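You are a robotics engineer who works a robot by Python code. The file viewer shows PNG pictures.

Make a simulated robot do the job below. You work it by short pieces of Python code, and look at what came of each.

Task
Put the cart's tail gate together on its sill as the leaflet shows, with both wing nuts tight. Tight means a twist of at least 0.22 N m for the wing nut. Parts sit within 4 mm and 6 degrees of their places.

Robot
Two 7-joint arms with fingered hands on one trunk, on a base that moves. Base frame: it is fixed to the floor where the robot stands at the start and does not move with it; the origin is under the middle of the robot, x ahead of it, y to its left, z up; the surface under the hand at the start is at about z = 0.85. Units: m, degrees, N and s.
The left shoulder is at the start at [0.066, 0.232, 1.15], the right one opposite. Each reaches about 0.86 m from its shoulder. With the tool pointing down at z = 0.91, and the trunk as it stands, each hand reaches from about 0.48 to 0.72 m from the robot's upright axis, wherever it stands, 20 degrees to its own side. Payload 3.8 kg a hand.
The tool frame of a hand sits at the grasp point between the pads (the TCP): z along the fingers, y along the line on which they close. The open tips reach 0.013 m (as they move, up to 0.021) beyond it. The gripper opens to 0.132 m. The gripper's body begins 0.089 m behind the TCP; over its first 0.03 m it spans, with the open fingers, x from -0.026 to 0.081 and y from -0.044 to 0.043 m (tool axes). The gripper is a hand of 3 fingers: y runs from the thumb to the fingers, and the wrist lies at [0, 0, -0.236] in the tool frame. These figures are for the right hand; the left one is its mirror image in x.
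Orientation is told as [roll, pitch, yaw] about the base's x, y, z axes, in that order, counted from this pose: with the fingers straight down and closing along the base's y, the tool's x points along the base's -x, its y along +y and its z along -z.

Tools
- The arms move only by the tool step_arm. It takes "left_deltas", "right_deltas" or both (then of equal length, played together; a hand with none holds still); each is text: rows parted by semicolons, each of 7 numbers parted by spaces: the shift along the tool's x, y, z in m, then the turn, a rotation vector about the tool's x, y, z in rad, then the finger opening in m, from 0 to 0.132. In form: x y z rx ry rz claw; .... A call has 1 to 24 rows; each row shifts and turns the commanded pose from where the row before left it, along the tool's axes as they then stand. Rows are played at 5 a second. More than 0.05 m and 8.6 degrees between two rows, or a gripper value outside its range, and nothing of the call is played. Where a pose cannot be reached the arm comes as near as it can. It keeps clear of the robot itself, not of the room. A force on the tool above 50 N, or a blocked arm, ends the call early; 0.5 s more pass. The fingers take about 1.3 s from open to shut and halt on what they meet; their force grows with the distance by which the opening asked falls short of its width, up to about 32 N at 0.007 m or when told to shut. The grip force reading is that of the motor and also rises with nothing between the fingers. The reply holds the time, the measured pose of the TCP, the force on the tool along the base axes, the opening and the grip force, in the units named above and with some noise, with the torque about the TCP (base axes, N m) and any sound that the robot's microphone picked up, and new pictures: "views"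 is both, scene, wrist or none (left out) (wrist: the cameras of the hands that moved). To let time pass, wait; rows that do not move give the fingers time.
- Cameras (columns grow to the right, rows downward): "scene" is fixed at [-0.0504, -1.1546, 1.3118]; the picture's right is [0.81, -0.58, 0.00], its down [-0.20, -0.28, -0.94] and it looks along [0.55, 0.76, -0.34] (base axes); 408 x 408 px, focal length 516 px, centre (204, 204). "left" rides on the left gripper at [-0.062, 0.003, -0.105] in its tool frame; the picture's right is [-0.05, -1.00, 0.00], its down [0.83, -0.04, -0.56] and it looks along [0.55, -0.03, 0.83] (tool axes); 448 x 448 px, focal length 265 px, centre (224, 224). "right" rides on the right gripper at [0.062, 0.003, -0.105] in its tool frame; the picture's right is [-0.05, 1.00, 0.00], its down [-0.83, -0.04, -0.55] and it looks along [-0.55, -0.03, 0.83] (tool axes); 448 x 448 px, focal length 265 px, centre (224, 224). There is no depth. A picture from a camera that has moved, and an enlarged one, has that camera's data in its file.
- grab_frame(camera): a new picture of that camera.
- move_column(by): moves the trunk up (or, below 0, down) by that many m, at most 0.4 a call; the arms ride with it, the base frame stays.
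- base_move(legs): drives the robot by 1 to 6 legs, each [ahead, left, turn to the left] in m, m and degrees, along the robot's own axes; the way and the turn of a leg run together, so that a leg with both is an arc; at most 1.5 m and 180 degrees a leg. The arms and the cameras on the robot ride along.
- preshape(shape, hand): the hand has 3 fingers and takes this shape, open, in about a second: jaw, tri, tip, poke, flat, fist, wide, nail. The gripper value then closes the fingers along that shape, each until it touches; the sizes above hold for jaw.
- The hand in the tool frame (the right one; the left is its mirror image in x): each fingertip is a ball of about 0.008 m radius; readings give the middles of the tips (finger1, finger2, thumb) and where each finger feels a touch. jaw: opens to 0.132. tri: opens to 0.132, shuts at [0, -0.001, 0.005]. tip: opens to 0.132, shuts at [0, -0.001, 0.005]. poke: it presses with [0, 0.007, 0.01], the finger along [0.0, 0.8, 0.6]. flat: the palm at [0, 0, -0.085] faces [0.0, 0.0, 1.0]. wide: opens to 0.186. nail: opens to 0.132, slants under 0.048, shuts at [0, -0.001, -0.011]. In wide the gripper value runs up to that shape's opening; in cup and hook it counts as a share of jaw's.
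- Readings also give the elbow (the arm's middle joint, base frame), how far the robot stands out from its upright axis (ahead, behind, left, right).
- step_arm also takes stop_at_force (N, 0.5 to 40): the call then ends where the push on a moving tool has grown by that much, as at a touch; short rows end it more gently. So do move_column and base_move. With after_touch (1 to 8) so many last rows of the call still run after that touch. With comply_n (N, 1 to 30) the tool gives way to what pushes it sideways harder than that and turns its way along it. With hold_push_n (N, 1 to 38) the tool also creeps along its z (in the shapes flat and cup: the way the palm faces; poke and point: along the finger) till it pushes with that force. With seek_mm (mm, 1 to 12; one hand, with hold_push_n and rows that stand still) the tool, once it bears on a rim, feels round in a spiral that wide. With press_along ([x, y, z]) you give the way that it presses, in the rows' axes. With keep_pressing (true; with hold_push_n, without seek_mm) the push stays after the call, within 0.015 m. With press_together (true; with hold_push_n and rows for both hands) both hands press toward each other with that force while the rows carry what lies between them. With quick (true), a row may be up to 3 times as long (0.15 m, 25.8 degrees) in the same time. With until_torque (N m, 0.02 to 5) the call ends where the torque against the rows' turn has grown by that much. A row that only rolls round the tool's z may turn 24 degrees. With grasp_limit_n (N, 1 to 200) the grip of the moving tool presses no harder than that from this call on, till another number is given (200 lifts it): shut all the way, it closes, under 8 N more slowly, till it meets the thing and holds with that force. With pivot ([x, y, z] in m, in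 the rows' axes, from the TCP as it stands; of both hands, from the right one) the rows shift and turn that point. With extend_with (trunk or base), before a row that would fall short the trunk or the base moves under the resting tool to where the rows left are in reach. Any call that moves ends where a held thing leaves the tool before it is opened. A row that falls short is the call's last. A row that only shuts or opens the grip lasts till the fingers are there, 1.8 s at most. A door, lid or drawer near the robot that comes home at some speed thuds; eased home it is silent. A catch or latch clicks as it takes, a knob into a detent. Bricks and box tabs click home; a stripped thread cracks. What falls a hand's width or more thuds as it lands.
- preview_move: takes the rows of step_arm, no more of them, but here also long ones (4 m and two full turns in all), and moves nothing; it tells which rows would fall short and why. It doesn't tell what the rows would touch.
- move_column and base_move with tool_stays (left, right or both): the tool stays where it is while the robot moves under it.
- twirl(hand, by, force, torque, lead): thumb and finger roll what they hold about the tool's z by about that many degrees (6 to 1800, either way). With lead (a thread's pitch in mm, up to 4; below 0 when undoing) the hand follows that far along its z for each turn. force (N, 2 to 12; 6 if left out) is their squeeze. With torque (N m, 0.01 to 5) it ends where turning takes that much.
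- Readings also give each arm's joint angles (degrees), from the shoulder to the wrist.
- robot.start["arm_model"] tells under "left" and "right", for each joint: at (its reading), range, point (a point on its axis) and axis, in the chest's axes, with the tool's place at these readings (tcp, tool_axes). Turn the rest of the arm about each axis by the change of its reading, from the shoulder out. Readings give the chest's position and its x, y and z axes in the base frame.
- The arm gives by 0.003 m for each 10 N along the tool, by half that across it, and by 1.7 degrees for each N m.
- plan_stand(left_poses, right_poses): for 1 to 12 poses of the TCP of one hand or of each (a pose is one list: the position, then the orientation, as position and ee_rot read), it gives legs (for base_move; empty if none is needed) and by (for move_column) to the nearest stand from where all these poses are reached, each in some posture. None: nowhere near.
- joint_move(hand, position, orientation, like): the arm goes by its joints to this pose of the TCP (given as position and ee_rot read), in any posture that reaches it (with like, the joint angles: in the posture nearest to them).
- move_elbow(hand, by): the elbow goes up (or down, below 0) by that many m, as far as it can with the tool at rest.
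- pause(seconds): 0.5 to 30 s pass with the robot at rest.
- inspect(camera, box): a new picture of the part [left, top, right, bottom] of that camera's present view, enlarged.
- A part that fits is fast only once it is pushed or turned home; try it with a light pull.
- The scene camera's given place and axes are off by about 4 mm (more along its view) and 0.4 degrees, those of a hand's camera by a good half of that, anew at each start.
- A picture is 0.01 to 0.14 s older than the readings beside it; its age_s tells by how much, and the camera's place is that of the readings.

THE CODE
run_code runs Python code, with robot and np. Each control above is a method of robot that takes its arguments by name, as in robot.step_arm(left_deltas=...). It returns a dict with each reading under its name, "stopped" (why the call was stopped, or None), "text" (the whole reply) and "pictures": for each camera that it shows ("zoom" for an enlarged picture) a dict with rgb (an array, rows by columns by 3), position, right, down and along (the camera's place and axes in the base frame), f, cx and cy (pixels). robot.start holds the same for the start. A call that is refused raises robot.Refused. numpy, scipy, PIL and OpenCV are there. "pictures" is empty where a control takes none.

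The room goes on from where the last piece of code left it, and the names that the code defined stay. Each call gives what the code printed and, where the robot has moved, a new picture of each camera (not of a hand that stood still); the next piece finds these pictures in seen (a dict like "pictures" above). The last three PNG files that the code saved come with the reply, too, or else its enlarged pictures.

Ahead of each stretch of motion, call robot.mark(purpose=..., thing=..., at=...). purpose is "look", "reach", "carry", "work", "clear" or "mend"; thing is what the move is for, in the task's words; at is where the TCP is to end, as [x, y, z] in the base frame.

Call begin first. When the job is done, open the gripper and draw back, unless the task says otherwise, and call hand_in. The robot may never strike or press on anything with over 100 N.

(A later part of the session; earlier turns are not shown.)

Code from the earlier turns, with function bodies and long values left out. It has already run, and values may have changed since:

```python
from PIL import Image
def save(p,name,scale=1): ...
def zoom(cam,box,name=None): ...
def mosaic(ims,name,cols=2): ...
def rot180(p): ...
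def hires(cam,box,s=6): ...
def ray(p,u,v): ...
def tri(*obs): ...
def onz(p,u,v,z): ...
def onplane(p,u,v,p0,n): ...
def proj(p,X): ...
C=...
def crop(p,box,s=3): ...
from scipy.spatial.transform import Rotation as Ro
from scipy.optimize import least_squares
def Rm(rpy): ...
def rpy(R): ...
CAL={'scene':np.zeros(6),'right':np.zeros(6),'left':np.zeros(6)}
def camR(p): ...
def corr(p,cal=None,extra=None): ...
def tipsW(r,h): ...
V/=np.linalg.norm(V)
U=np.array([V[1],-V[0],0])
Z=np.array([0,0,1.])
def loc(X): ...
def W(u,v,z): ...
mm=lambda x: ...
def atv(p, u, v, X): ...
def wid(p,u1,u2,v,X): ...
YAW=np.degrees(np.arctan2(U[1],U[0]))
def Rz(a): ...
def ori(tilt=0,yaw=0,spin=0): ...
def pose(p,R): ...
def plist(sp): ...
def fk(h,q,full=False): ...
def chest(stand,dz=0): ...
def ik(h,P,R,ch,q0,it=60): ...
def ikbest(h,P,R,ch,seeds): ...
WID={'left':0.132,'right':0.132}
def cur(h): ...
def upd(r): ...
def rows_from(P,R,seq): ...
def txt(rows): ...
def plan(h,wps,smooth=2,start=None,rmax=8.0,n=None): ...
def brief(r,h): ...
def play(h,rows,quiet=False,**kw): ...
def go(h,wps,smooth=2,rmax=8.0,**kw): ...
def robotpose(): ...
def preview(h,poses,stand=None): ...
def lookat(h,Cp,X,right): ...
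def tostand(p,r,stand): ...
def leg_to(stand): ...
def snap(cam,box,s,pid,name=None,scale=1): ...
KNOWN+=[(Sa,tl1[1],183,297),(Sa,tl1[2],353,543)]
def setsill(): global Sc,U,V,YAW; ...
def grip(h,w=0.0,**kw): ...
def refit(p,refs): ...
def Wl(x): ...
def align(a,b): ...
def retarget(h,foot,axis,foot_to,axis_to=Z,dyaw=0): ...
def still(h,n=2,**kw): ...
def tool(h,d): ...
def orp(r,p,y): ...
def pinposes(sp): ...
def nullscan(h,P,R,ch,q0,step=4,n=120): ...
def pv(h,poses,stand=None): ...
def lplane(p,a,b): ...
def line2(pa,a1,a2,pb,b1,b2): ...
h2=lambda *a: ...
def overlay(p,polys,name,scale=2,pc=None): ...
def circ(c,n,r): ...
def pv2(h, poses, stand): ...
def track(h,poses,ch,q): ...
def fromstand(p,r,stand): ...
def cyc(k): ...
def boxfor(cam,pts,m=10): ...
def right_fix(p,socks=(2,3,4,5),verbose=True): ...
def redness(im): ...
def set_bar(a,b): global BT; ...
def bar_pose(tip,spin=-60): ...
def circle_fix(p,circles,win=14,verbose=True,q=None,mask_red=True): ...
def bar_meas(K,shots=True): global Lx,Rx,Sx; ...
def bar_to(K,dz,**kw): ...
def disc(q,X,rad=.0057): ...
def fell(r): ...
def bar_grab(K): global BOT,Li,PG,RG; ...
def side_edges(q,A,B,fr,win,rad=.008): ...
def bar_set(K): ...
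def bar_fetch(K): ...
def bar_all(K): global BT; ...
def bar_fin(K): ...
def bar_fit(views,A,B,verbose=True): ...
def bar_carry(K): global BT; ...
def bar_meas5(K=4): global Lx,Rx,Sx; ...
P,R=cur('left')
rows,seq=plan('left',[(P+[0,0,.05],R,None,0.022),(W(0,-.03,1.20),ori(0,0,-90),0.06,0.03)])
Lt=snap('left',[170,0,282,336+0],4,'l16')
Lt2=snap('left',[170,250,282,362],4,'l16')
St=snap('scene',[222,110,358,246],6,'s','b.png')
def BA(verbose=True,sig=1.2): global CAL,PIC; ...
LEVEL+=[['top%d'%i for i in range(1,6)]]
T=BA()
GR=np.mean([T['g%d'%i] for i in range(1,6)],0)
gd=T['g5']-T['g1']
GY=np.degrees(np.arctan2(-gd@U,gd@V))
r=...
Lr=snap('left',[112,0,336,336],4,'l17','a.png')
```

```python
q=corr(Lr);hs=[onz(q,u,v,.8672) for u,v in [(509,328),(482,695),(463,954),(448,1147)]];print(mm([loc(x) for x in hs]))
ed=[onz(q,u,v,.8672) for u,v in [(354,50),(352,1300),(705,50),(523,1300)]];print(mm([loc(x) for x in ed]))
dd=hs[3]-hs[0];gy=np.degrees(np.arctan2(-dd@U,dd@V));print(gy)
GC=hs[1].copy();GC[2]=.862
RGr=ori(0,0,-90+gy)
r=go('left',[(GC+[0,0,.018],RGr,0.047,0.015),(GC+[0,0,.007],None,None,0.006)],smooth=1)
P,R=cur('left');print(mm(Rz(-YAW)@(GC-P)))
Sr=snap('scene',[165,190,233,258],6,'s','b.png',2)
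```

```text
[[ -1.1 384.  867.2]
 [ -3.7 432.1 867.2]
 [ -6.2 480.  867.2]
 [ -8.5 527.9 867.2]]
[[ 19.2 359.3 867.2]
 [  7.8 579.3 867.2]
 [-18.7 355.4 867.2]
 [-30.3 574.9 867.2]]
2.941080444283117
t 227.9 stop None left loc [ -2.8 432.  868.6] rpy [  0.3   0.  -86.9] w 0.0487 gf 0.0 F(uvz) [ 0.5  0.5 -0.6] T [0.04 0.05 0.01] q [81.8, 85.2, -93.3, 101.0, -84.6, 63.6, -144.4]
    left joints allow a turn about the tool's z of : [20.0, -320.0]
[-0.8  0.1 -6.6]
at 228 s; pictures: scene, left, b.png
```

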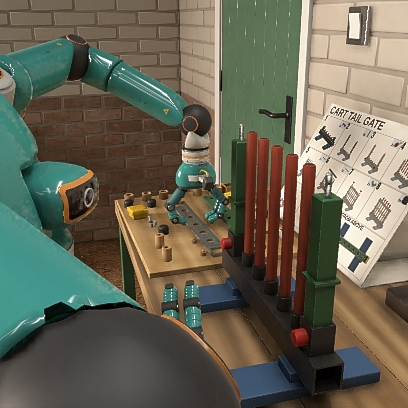

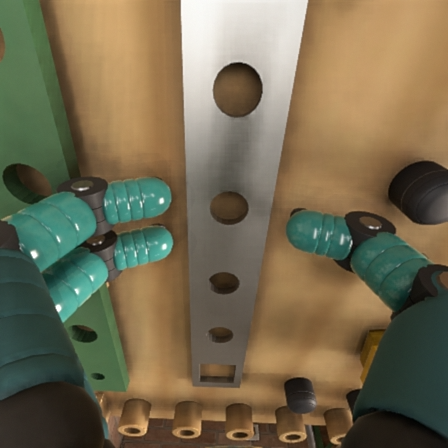

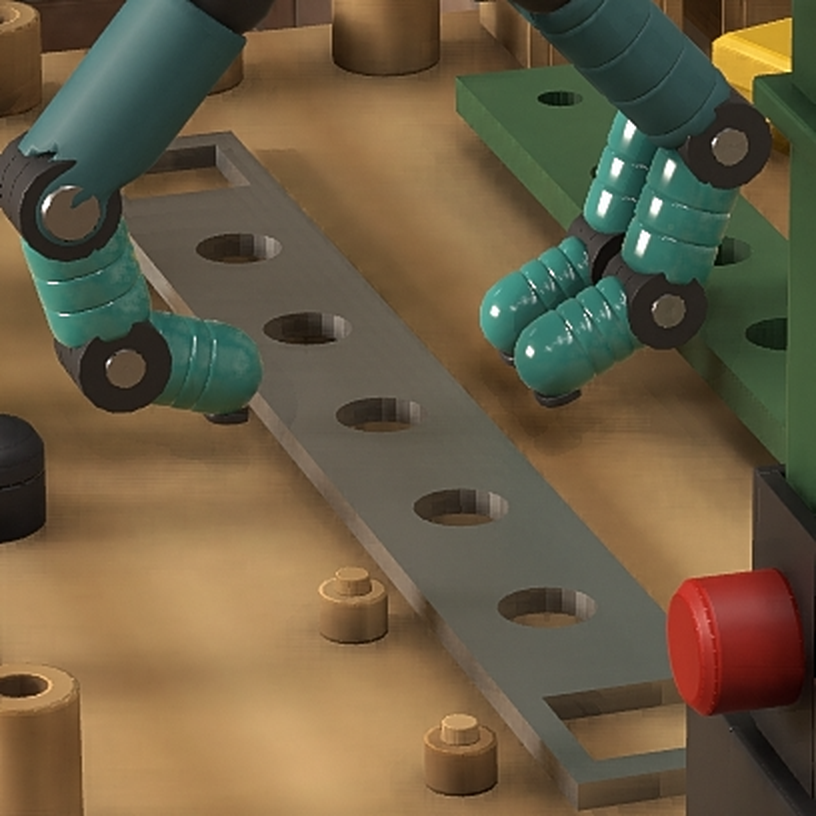

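```python
r=still('left',5,hold_push_n=3)
r=play('left',[[0,0,0,0,0,0,0.0]]*1,hold_push_n=3,grasp_limit_n=6);print(r['left_fingertips'])
Sr=snap('scene',[165,190,233,258],6,'s','b.png',2)
```

```text
t 229.3 stop None left loc [ -1.7 432.8 861.9] rpy [  0.3   0.  -86.9] w 0.0487 gf 0.0 F(uvz) [1.  0.3 0.1] T [-0.01  0.01 -0.05] q [81.2, 84.7, -93.4, 100.7, -85.0, 62.9, -144.3]
    left_mean force : [-0.06, 0.03, -0.05]
    right_mean force : [0.09, 0.25, 0.39]
    left joints allow a turn about the tool's z of : [20.0, -310.0]
t 230.9 stop None left loc [ -1.8 432.5 861.2] rpy [  0.4  -0.1 -86.9] w 0.0305 gf 5.8 F(uvz) [ 2.8 -0.4  4.1] T [0.01 0.   0.01] q [81.1, 84.7, -93.4, 100.6, -85.0, 62.8, -144.3]
    left_touch : [[-0.0116, 0.0189, -0.004], [0.0108, 0.0173, -0.0043], [0.0009, -0.0201, -0.0031]]
    left joints allow a turn about the tool's z of : [20.0, -310.0]
[[-0.0123, 0.0222, -0.0113], [0.0129, 0.0229, -0.0109], [0.0003, -0.0257, -0.0125]]
at 231 s; pictures: scene, left, b.png
```

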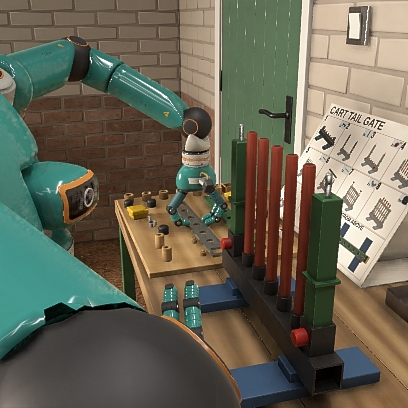

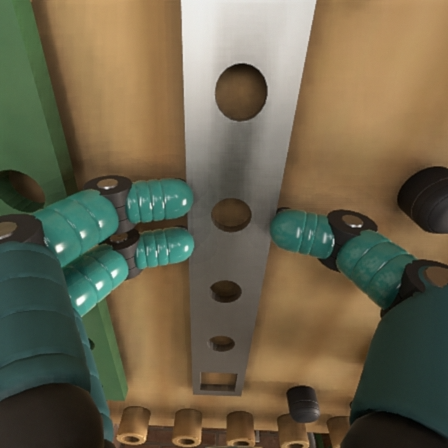

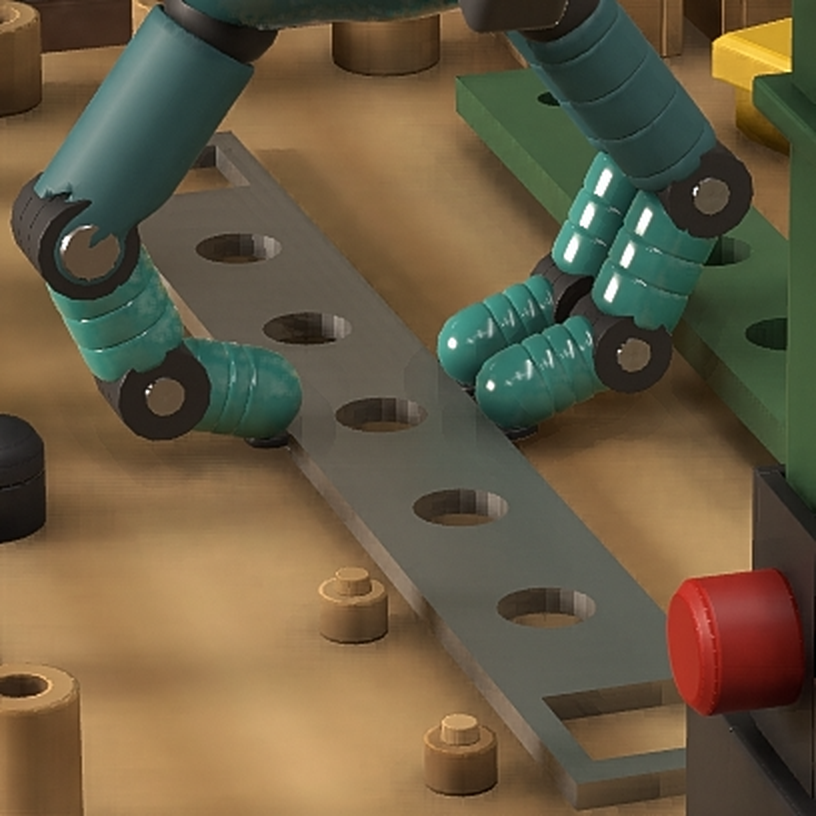

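```python
r=play('left',[[0,0,0,0,0,0,0.0]],hold_push_n=3,grasp_limit_n=16);print(r['left_fingertips'])
PG,RG=cur('left')
robot.mark(purpose='carry',thing='middle rail',at=[float(x) for x in W(0,0,1.065)])
r=go('left',[(PG+[0,0,.008],RG,None,0.004),(PG+[0,0,.035],RG,None,0.008)],smooth=1);print(r['left_fingertips'])
Sr=snap('scene',[160,160,262,262],4,'s','b.png',2)
```

```text
t 231.6 stop None left loc [ -1.8 432.5 861.4] rpy [  0.4  -0.1 -86.9] w 0.0298 gf 13.8 F(uvz) [2.2 0.2 4.1] T [ 0.01 -0.02  0.02] q [81.2, 84.7, -93.3, 100.6, -85.0, 62.8, -144.3]
    left_touch : [[-0.0108, 0.0179, -0.0034], [0.0115, 0.0179, -0.0026], [0.0012, -0.0198, -0.003]]
    left joints allow a turn about the tool's z of : [20.0, -310.0]
[[-0.0123, 0.0222, -0.0113], [0.0129, 0.0229, -0.0109], [0.0003, -0.0257, -0.0125]]
t 233.5 stop None left loc [ -1.4 433.  895.5] rpy [  0.3  -0.2 -87.1] w 0.0285 gf 15.6 F(uvz) [-1.1  0.  -4. ] T [-0.01 -0.01 -0.02] q [83.8, 87.1, -91.3, 101.9, -83.0, 67.2, -145.0]
    left_touch : [[-0.0112, 0.0166, -0.0025], [0.0115, 0.017, -0.0032], [0.0004, -0.021, -0.0031]]
    left joints allow a turn about the tool's z of : [20.0, -320.0]
[[-0.0119, 0.0222, -0.0112], [0.0126, 0.0215, -0.011], [0.0003, -0.0257, -0.0125]]
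at 234 s; pictures: scene, left, b.png
```

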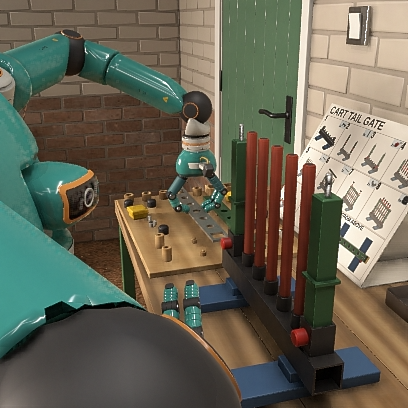

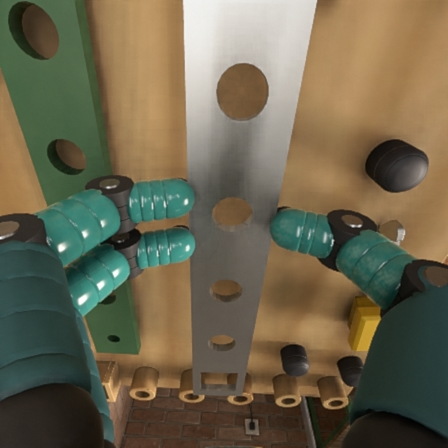

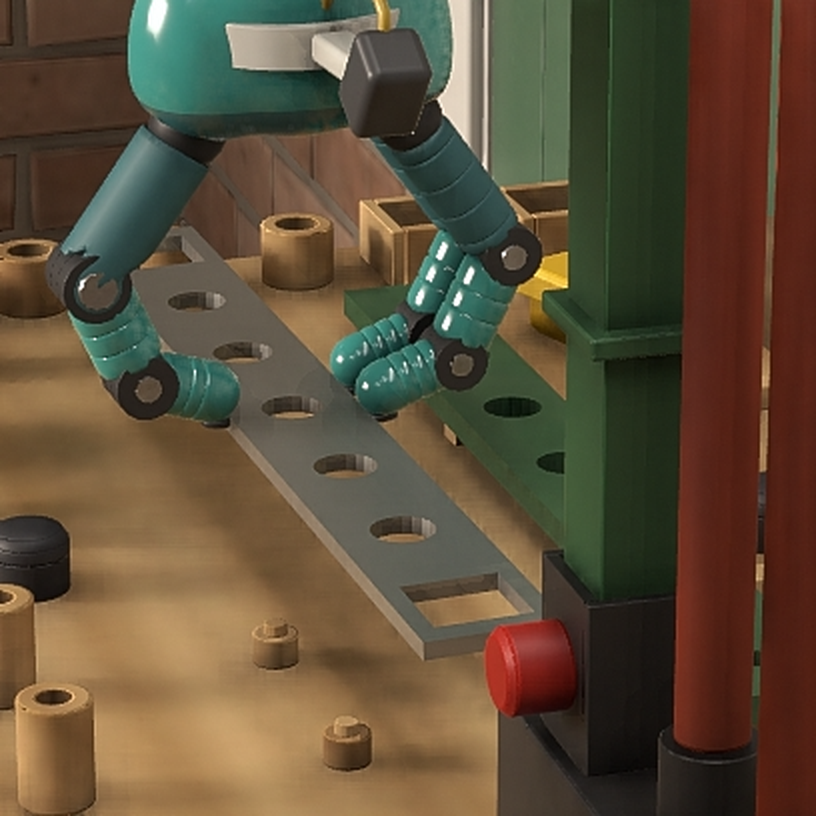

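```python
P,R=cur('left');Rr_=Rz(-gy)@RG
rows,seq=plan('left',[(W(-.002,.43,1.10),R,None,0.03),(W(-.001,.40,1.185),Rr_,None,0.025),(W(0.001,.001,1.182),Rr_,None,0.032),(W(0.001,.001,1.168),Rr_,None,0.005)],smooth=2)
print(len(rows));t=robot.preview_move(left_deltas=txt(rows_from(P,R,seq[1::2]+seq[-1:])))['text'];print(t)
print(min(s[0][2] for s in seq if loc(s[0])[1]<.34))
if 'every row' in t:
    r=play('left',rows);print(r['left_fingertips'])
    Lm=snap('left',[168,0,317,448],3,'l18');Lm=snap('left',[176,40,288,376],4,'l18');Lm2=snap('left',[176,320,288,432],4,'l18');mosaic([Lm['rgb'],Lm2['rgb']],'a.png',2)
    Sm=snap('scene',[218,95,354,231],6,'s','b.png');Rm_=snap('right',[290,112,402,448],4,'r6','c.png')
```

```text
28
every row is in reach
left fingertips at the last pose, as now bent (base frame): [[0.449, -0.678, 1.18], [0.457, -0.655, 1.18], [0.408, -0.65, 1.181]]
1.168
t 239.8 stop None left loc [   3.1    0.8 1168.3] rpy [  0.1  -0.2 -89.9] w 0.0275 gf 16.1 F(uvz) [-0.9 -0.  -3.9] T [-0.02 -0.02  0.03] q [123.0, 33.4, -78.7, 75.1, -63.2, 96.9, -109.1]
    left_touch : [[-0.0126, 0.0177, -0.0014], [0.0112, 0.0183, -0.0021], [-0.0005, -0.0192, -0.0027]]
    left joints allow a turn about the tool's z of : [60.0, -320.0]
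[[-0.0118, 0.0222, -0.0102], [0.0121, 0.0225, -0.0106], [0.0003, -0.0257, -0.0125]]
at 240 s; pictures: scene, left, a.png, b.png, c.png
```

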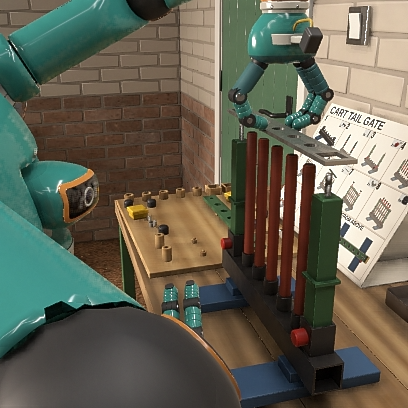

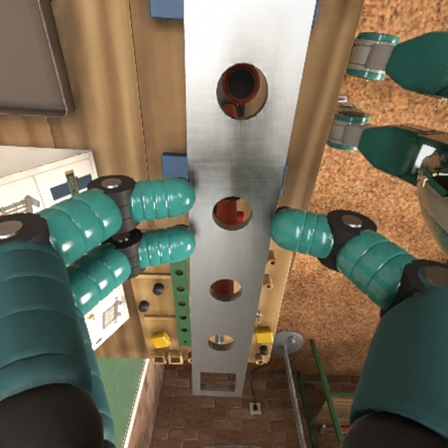

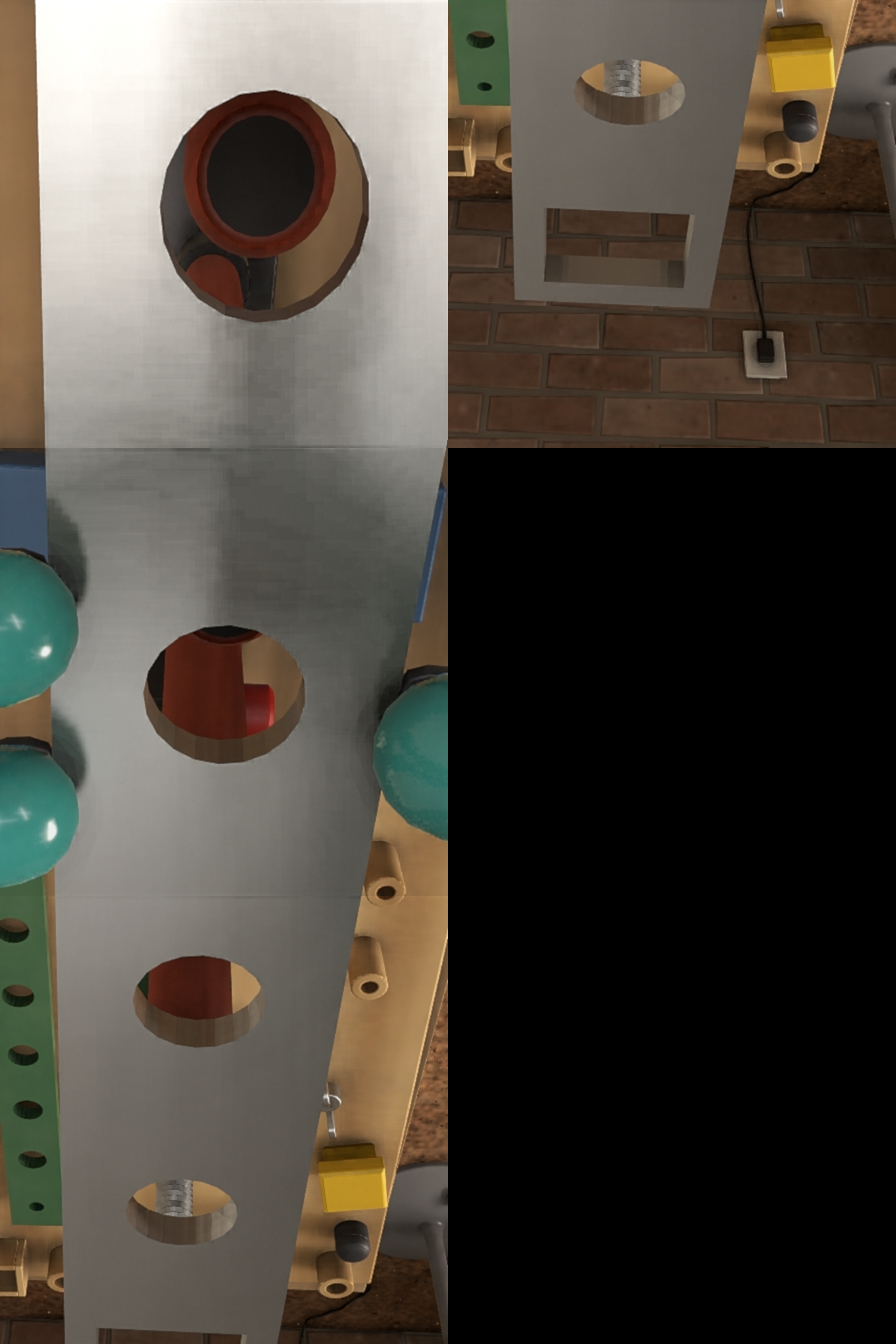

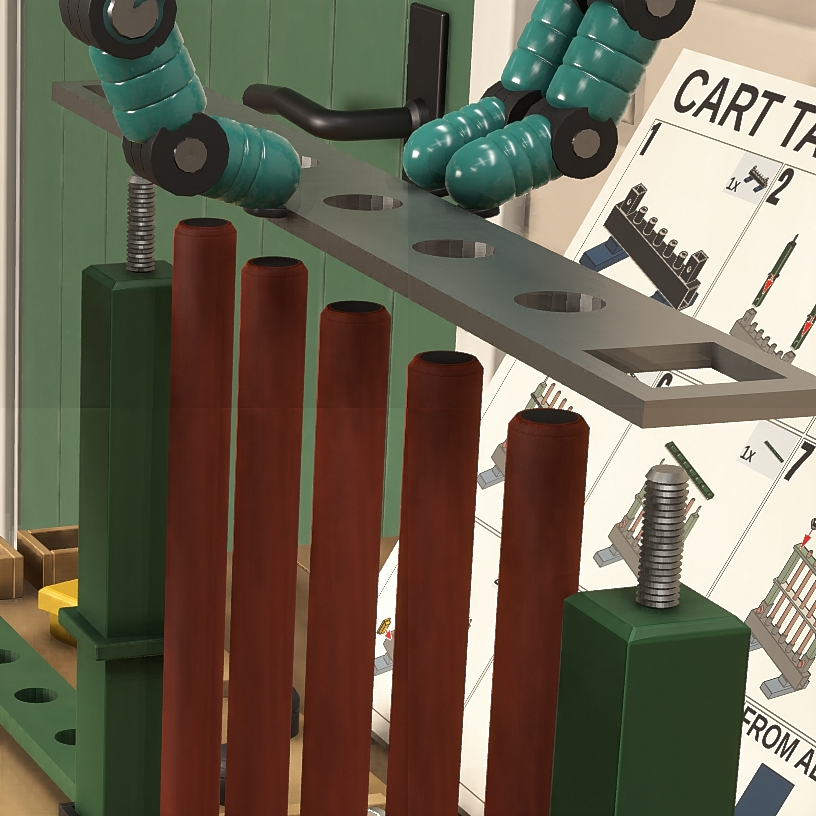

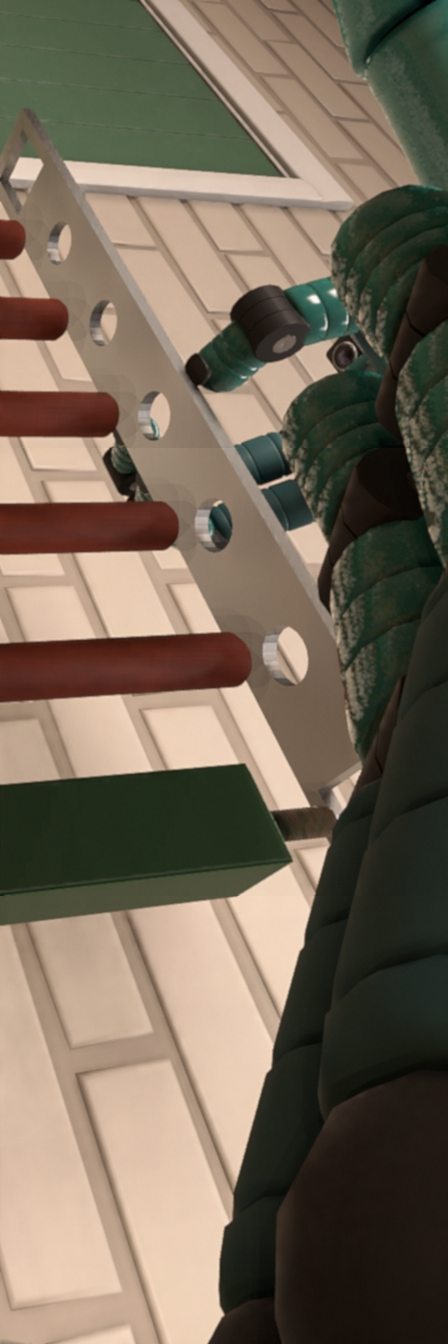

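```python
SP=.0482
def Rsill(): return np.array([U,V,Z]).T
def part_fit(obs,refs,lines=[],c0=None,verbose=True):
    """obs: (pic, part point, u, v); refs: (pic, world point, u, v); lines: (pic, a, b, u, v) on the part's edge a-b. Returns centre, rotation, wrist extra"""
    def unpack(x): return c0+x[:3],Ro.from_rotvec(Rsill()@x[3:6]).as_matrix()@Rsill(),{'left':x[6:12],'right':x[12:18],'scene':None}
    def res(x):
        c,R,ex=unpack(x);r=[];cache={}
        def cp(p):
            if id(p) not in cache: cache[id(p)]=corr(p,None,ex[p['cam']])
            return cache[id(p)]
        for p,X,u,v in obs: r+=list((proj(cp(p),c+R@np.array(X))-[u,v])/1.2)
        for p,X,u,v in refs:
            e=(proj(cp(p),X)-[u or 0,v or 0])/1.0;r+=[e[0] if u is not None else 0,e[1] if v is not None else 0]
        for p,a,b,u,v in lines:
            A,B=proj(cp(p),c+R@np.array(a)),proj(cp(p),c+R@np.array(b));t=(B-A)/np.linalg.norm(B-A);r.append(((u-A[0])*t[1]-(v-A[1])*t[0])/1.0)
        for o in (6,12): r+=list(x[o:o+3]/.001)+list(x[o+3:o+6]/np.radians(.25))
        return np.array(r)
    s=least_squares(res,np.zeros(18),x_scale=.001,loss='soft_l1',f_scale=1.5);c,R,ex=unpack(s.x)
    if verbose: print('centre',mm(loc(c)),'rot(u,v,z)',np.round(np.degrees(s.x[3:6]),2),'wrist',mm(ex['left'][:3]),np.round(np.degrees(ex['left'][3:]),2));print(np.round(s.fun[:-12],1))
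    return c,R,ex
hw=.019;L2=.167;q0,q1=.1458-.0133,.1458+.0133
obs=[(Lm,(0,-SP,0),265,205),(Lm,(0,0,0),225,695.5),(Lm,(0,SP,0),199,1002),(Lm,(0,2*SP,0),182,1213),(Lm2,(hw,L2,0),67,299),(Lm2,(-hw,L2,0),262,308),(Lm2,(.0133,q0,0),97,209),(Lm2,(-.0133,q0,0),246,214),
(Sm,(0,0,0),363,202),(Sm,(0,-SP,0),453,248),(Sm,(0,-2*SP,0),560,301),(Sm,(-hw,-L2,0),643,401),(Sm,(-hw,L2,0),52,83),(Sm,(-.0133,-q0,0),583,349),(Sm,(.0133,-q0,0),715,342),(Sm,(-.0133,-q1,0),658,384),(Sm,(.0133,-q1,0),793,378)]
lines=[(Lm,(hw,-.05,0),(hw,.1,0),36,2),(Lm,(hw,-.05,0),(hw,.1,0),65,1340),(Lm,(-hw,-.05,0),(-hw,.1,0),447,448),(Lm,(-hw,-.05,0),(-hw,.1,0),279,1340)]
refs=[(Lm,T['top4'],260,175),(Lm,T['top3'],228,None),(Lm,T['studL']-[0,0,.012],175,None)]
c,R,ex=part_fit(obs,refs,lines,cur('left')[0]+[0,0,.006])
TOPS=np.array([T['top%d'%i] for i in range(1,6)]);TC=TOPS.mean(0);print(mm(loc(TC)),[np.round(proj(corr(Sm),x),1) for x in TOPS])
```

```text
centre [   1.1    1.3 1172.6] rot(u,v,z) [0.39 0.69 0.06] wrist [ 0.1 -0.3  0.1] [-0.08 -0.07 -0.06]
[ 0.6  0.3  0.  -0.4  0.4  0.   0.  -0.3  0.4  0.5 -0.6  0.3  0.4 -0.8  0.6  0.9  0.6  0.4  2.1  0.3  0.4 -0.1  3.  -1.1  0.6 -0.2  1.   0.5 -0.8
 -0.5 -3.2  1.8 -3.5 -0.7  0.4 -0.1 -0.8  0.  -0.6  0.   0.4 -0.7  0.2  1. ]
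[   0.2    1.4 1148.8] [array([205. , 222.4]), array([274.7, 261.6]), array([355.6, 306.6]), array([446.2, 357.5]), array([549.7, 416.3])]
at 240 s; pictures: none, as the robot has not moved
```

```python
P,R_=cur('left');RAILT=(R_.T@(c-P),R_.T@R)
Q=Ro.from_rotvec(U*np.radians(-.3)).as_matrix()
r=go('left',[(P-.0009*U+[0,0,-.014],Q@R_,None,0.004)],smooth=1)
def rail_look(r_top=.0087,hwid=hw,L=L2,sq=True,th=.005):
    global Lm,Sm
    Lm=snap('left',[176,40,288,376],4,'l18');Sm=snap('scene',[218,105,354,241],6,'s');save(Lm,'a.png');save(Sm,'b.png')
rail_look()
```

```text
t 241.3 stop None left loc [   2.4    2.8 1155.6] rpy [  0.1  -0.2 -89.9] w 0.0274 gf 15.6 F(uvz) [-0.6  0.2 -2.8] T [-0.02  0.02 -0.01] q [121.8, 33.7, -79.0, 77.1, -63.9, 95.5, -108.1]
    left_touch : [[-0.0122, 0.0177, -0.0017], [0.0116, 0.0185, -0.0022], [0.0003, -0.0199, -0.0037]]
    left joints allow a turn about the tool's z of : [70.0, -320.0]
at 241 s; pictures: scene, left, a.png, b.png
```

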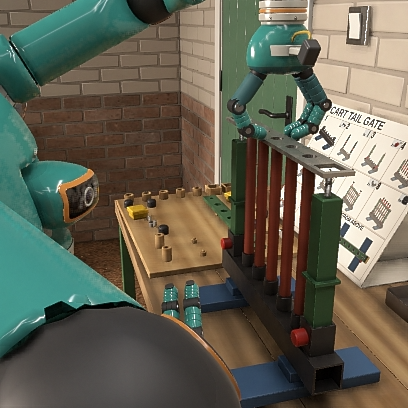

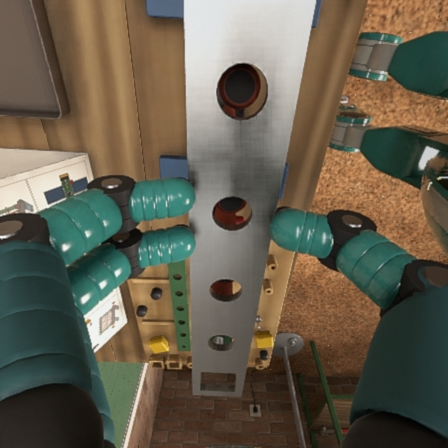

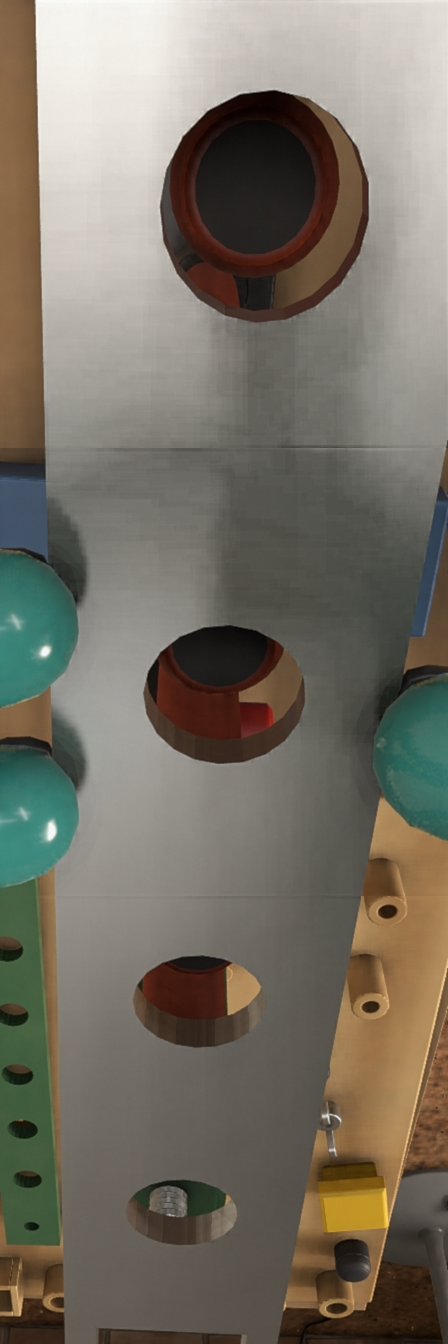

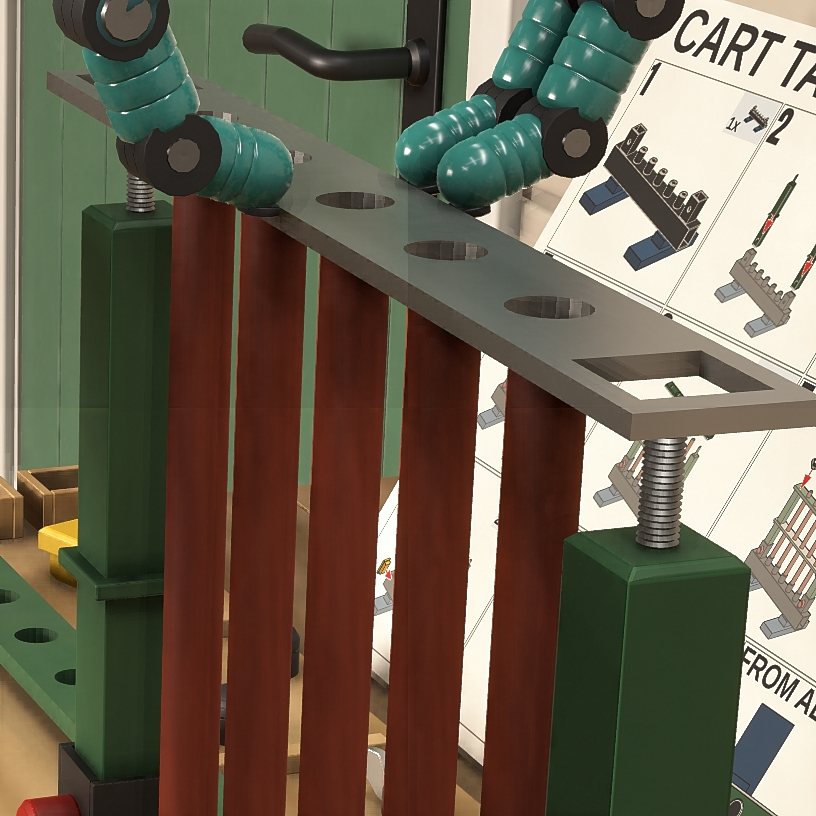

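```python
obsW=[(Lm,(0,-SP,0),265,205),(Lm,(0,0,0),225,695.5),(Lm,(0,SP,0),199,1002),(Lm,(0,2*SP,0),182,1213)]
obs=obsW+[(Sm,(0,0,0),355,200),(Sm,(0,-SP,0),445,250),(Sm,(0,-2*SP,0),549,307),(Sm,(-hw,-L2,0),632,413),(Sm,(-hw,L2,0),47,72),(Sm,(-.0133,-q0,0),572,360),(Sm,(.0133,-q0,0),702,351),(Sm,(-.0133,-q1,0),646,398),(Sm,(.0133,-q1,0),779,391)]
lines=[(Lm,(hw,-.05,0),(hw,.1,0),36,2),(Lm,(hw,-.05,0),(hw,.1,0),65,1340),(Lm,(-hw,-.05,0),(-hw,.1,0),447,448),(Lm,(-hw,-.05,0),(-hw,.1,0),279,1340)]
refs=[(Lm,T['top4'],255,187),(Lm,T['top3'],219,None),(Lm,T['studL']-[0,0,.018],168,None)]
c,R,ex=part_fit(obs,refs,lines,cur('left')[0]+[0,0,.005])
d=TC-c;d[2]=0;print(mm(Rz(-YAW)@d))
if np.linalg.norm(d)<.0025:
    P,R_=cur('left')
    r=go('left',[(P+d*.8+[0,0,-.004],None,None,0.002),(P+d*.8+[0,0,-.016],None,None,0.0015),(P+d*.8+[0,0,-.024],None,None,0.003)],smooth=0.5,stop_at_force=2.5)
    rail_look()
```

```text
centre [  -0.2    1.7 1159.3] rot(u,v,z) [0.4  1.08 0.11] wrist [-0.  -0.4 -0.8] [ 0.04 -0.12 -0.03]
[ 0.4  0.2 -0.  -0.5  0.4  0.3  0.   0.3  0.4  1.   1.   0.6  0.7  0.2  2.  -0.   0.1 -0.6  0.8 -0.6 -0.2  0.2 -3.3  0.5 -2.9 -1.1 -0.3 -0.1  0.4
  0.  -0.7  0.   0.2 -0.7  0.1  0.6]
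[ 0.4 -0.3  0. ]
t 244.4 stop None left loc [   0.9    0.7 1130.9] rpy [  0.1  -0.2 -89.9] w 0.0274 gf 16.2 F(uvz) [ 0.5 -0.9 -4.4] T [ 0.02 -0.02  0.02] q [119.6, 33.6, -79.7, 79.7, -65.6, 93.0, -106.8]
    left_touch : [[-0.0118, 0.018, -0.0015], [0.0113, 0.0182, -0.0021], [-0.0006, -0.0201, -0.0026]]
    left joints allow a turn about the tool's z of : [70.0, -320.0]
at 244 s; pictures: scene, left, a.png, b.png
```

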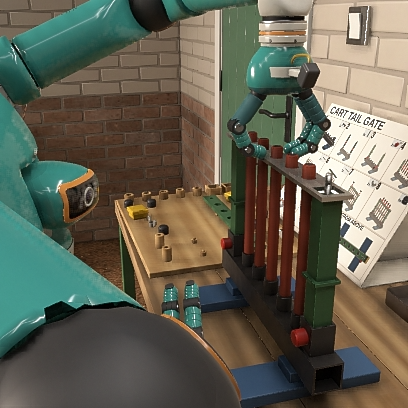

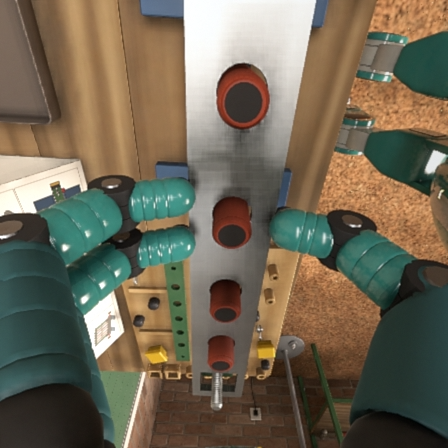

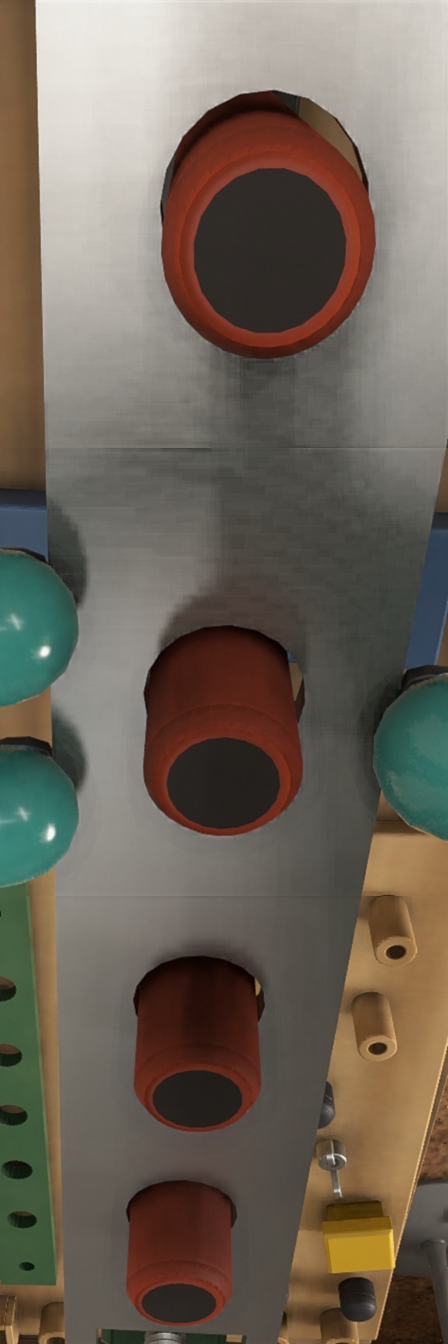

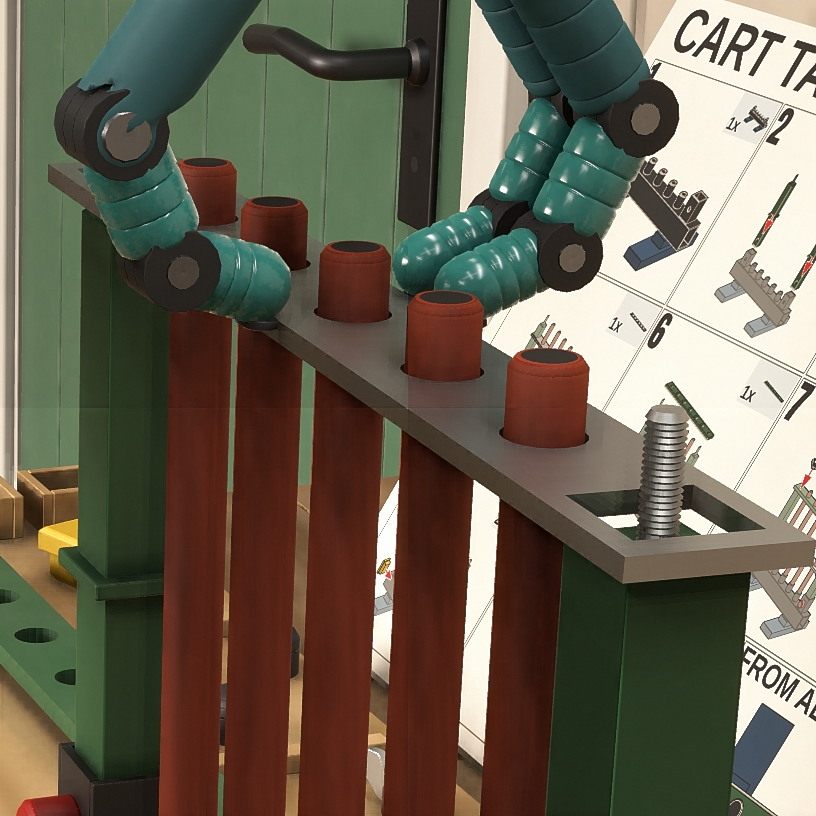

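```python
P,R_=cur('left');d=.0005*V
r=go('left',[(P+d+[0,0,-.004],None,None,0.002),(P+d+[0,0,-.013],None,None,0.002),(P+d+[0,0,1.068-P[2]],None,None,0.005)],smooth=0.5,stop_at_force=2.5)
Sm=snap('scene',[218,105,354,241],6,'s','b.png')
```

```text
t 248.3 stop None left loc [   0.5    0.4 1067.4] rpy [  0.1  -0.2 -89.9] w 0.0276 gf 15.8 F(uvz) [ 0.3 -0.2 -3. ] T [-0.    0.04  0.04] q [115.5, 33.7, -83.1, 85.3, -69.2, 86.2, -104.2]
    left_touch : [[-0.0119, 0.0183, -0.0026], [0.0116, 0.018, -0.0015], [0.0001, -0.02, -0.0032]]
    left joints allow a turn about the tool's z of : [70.0, -320.0]
at 248 s; pictures: scene, left, b.png
```

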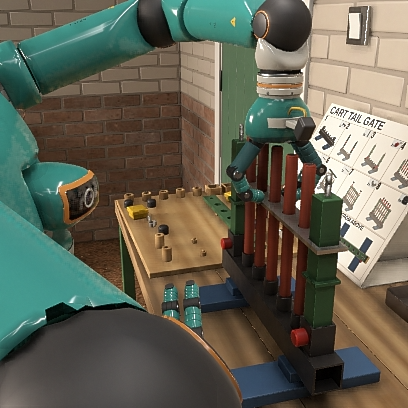

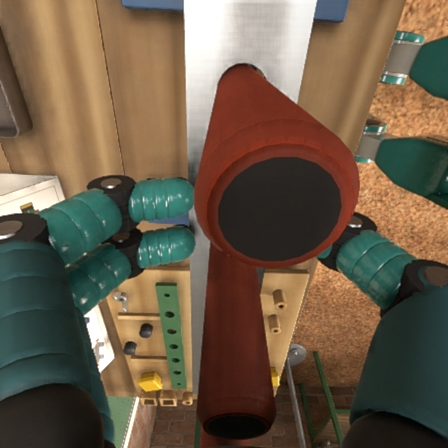

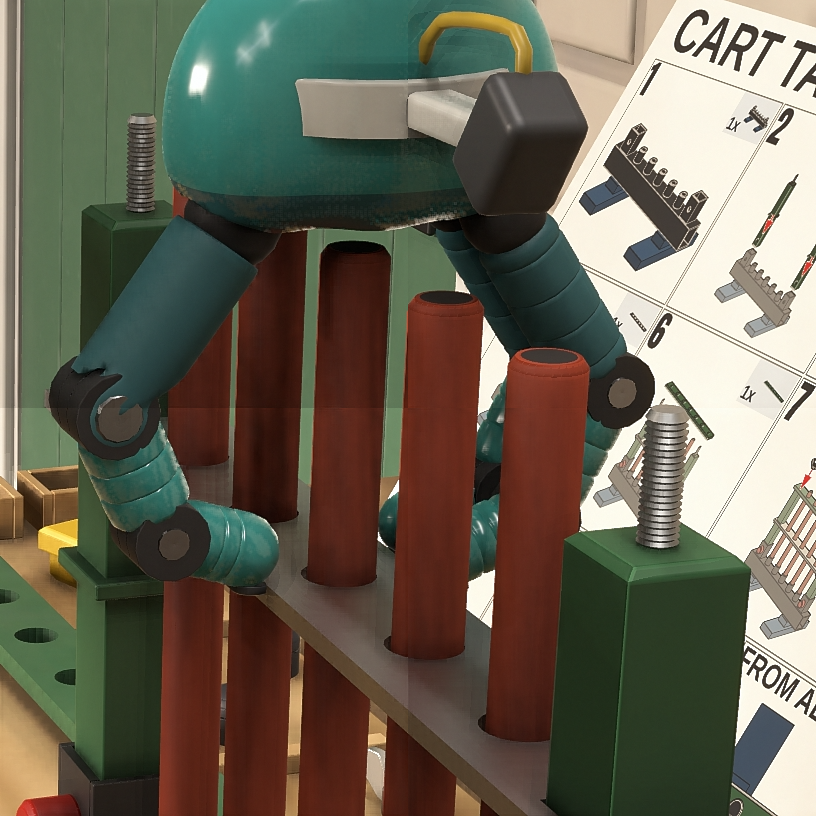

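```python
P,R_=cur('left')
r=go('left',[(P+[0,0,-.003],None,None,0.002)],smooth=0.3,stop_at_force=2.5,quiet=True)
robot.mark(purpose='clear',thing='middle rail',at=[float(x) for x in W(0,0,1.19)])
r=grip('left',0.046)
Sm=snap('scene',[218,150,354,286],6,'s','b.png');Rm_=snap('right',[150,112,374,448],4,'r6','c.png')
```

```text
t 250.2 stop None left loc [   0.4    0.7 1065.8] rpy [  0.1  -0.2 -89.9] w 0.0472 gf 0.1 F(uvz) [0.4 0.4 0.8] T [-0.04  0.01  0.01] q [115.3, 33.6, -83.2, 85.4, -69.4, 86.0, -104.0]
    left_mean force : [0.1, 0.15, -1.67]
    right_mean force : [-0.01, 0.14, -0.04]
    left joints allow a turn about the tool's z of : [70.0, -320.0]
at 250 s; pictures: scene, left, b.png, c.png
```

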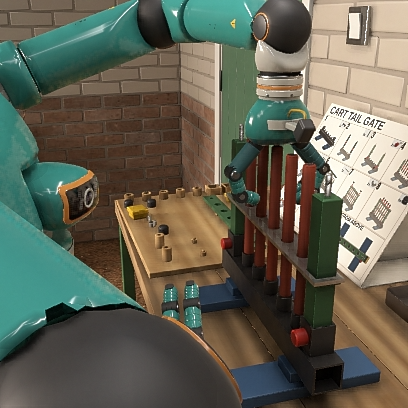

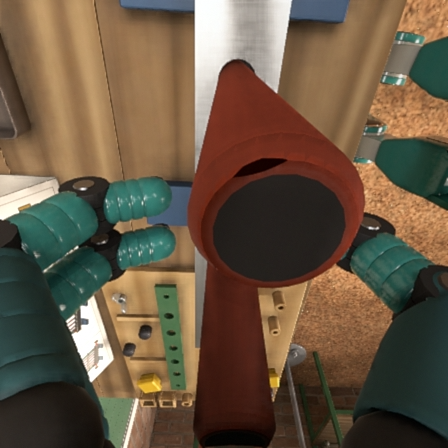

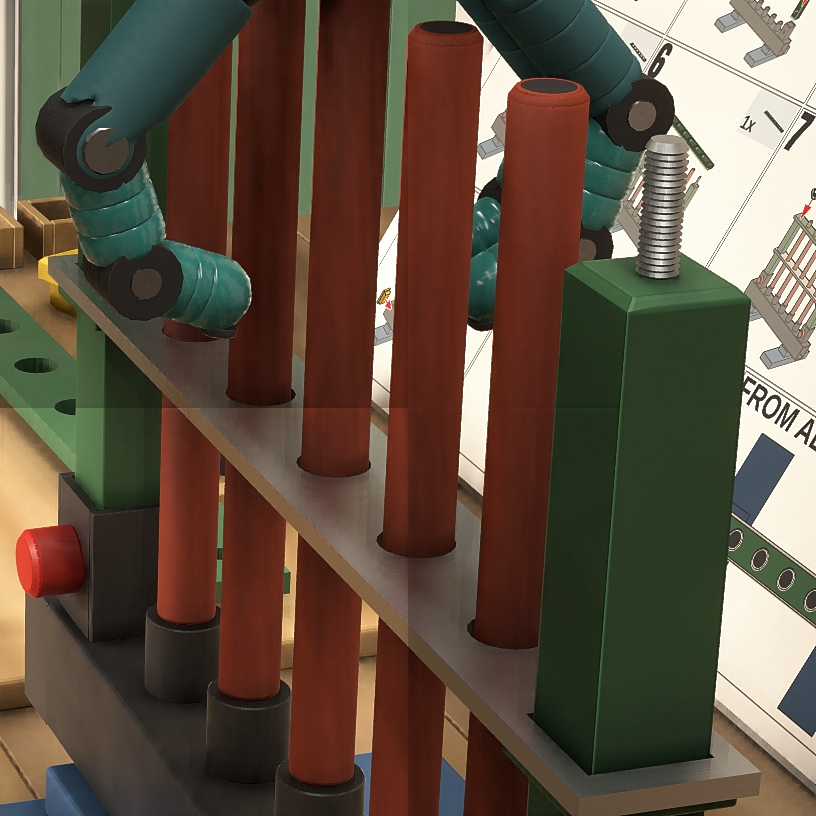

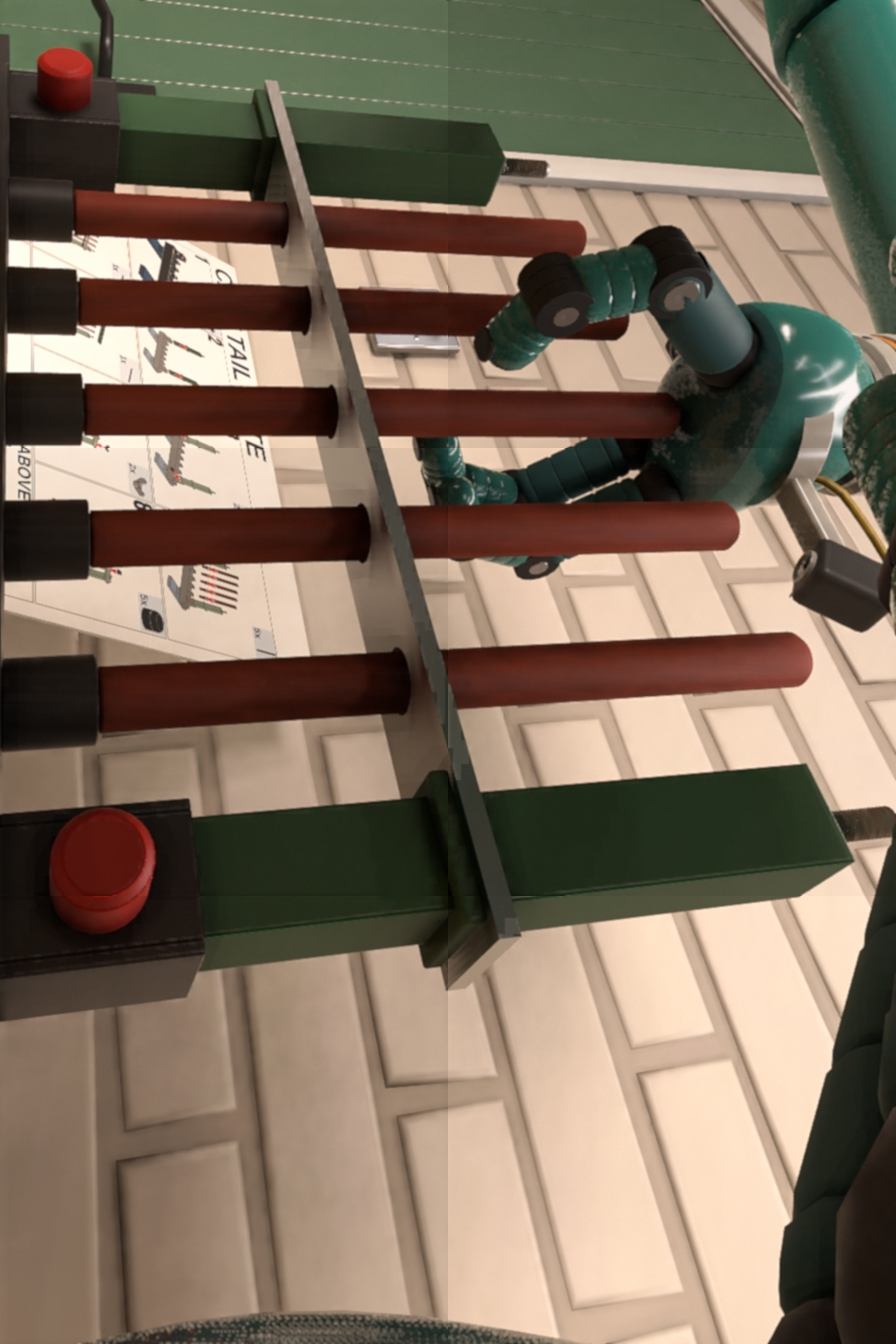

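```python
GT=(T['t0']+T['t6'])/2;gd=T['t6']-T['t0'];GY=np.degrees(np.arctan2(-gd@U,gd@V));print(mm(loc(GT)),GY,np.linalg.norm(gd))
P,R_=cur('left')
rows,seq=plan('left',[(P+[0,0,.11],R_,0.047,0.028),(W(0.02,.24,1.175),ori(0,0,-90+GY),0.047,0.045),(GT+[0,0,.14]-.04*V,None,0.047,0.045),(GT+[0,0,.07],None,0.047,0.04),(GT+[0,0,.03],None,0.047,0.018)])
print(len(rows),[mm(loc(s[0])) for s in seq[:7]])
robot.mark(purpose='reach',thing='top rail',at=[float(x) for x in GT-[0,0,.0135]])
r=play('left',rows)
Lr=snap('left',[112,0,336,336],4,'l19','a.png');St=snap('scene',[222,110,358,246],6,'s','b.png')
```

```text
[ 77.2 423.3 878.1] 1.604577712191863 0.2897796807746044
21 [array([   0.4,    0.7, 1073.2]), array([   0.4,    0.7, 1092.4]), array([   0.4,    0.7, 1119.4]), array([   0.4,    0.7, 1146.6]), array([   1.3,   11.7, 1166.8]), array([   3.7,   41.5, 1175.3]), array([   7.2,   84.5, 1175.5])]
t 254.6 stop None left loc [ 77.8 420.8 905.7] rpy [ -0.1  -0.1 -88.3] w 0.0479 gf 0.0 F(uvz) [ 0.1  0.4 -0.2] T [-0.    0.01  0.  ] q [85.1, 74.3, -87.7, 81.8, -79.9, 73.2, -153.4]
    left joints allow a turn about the tool's z of : [10.0, -330.0]
at 255 s; pictures: scene, left, a.png, b.png
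```

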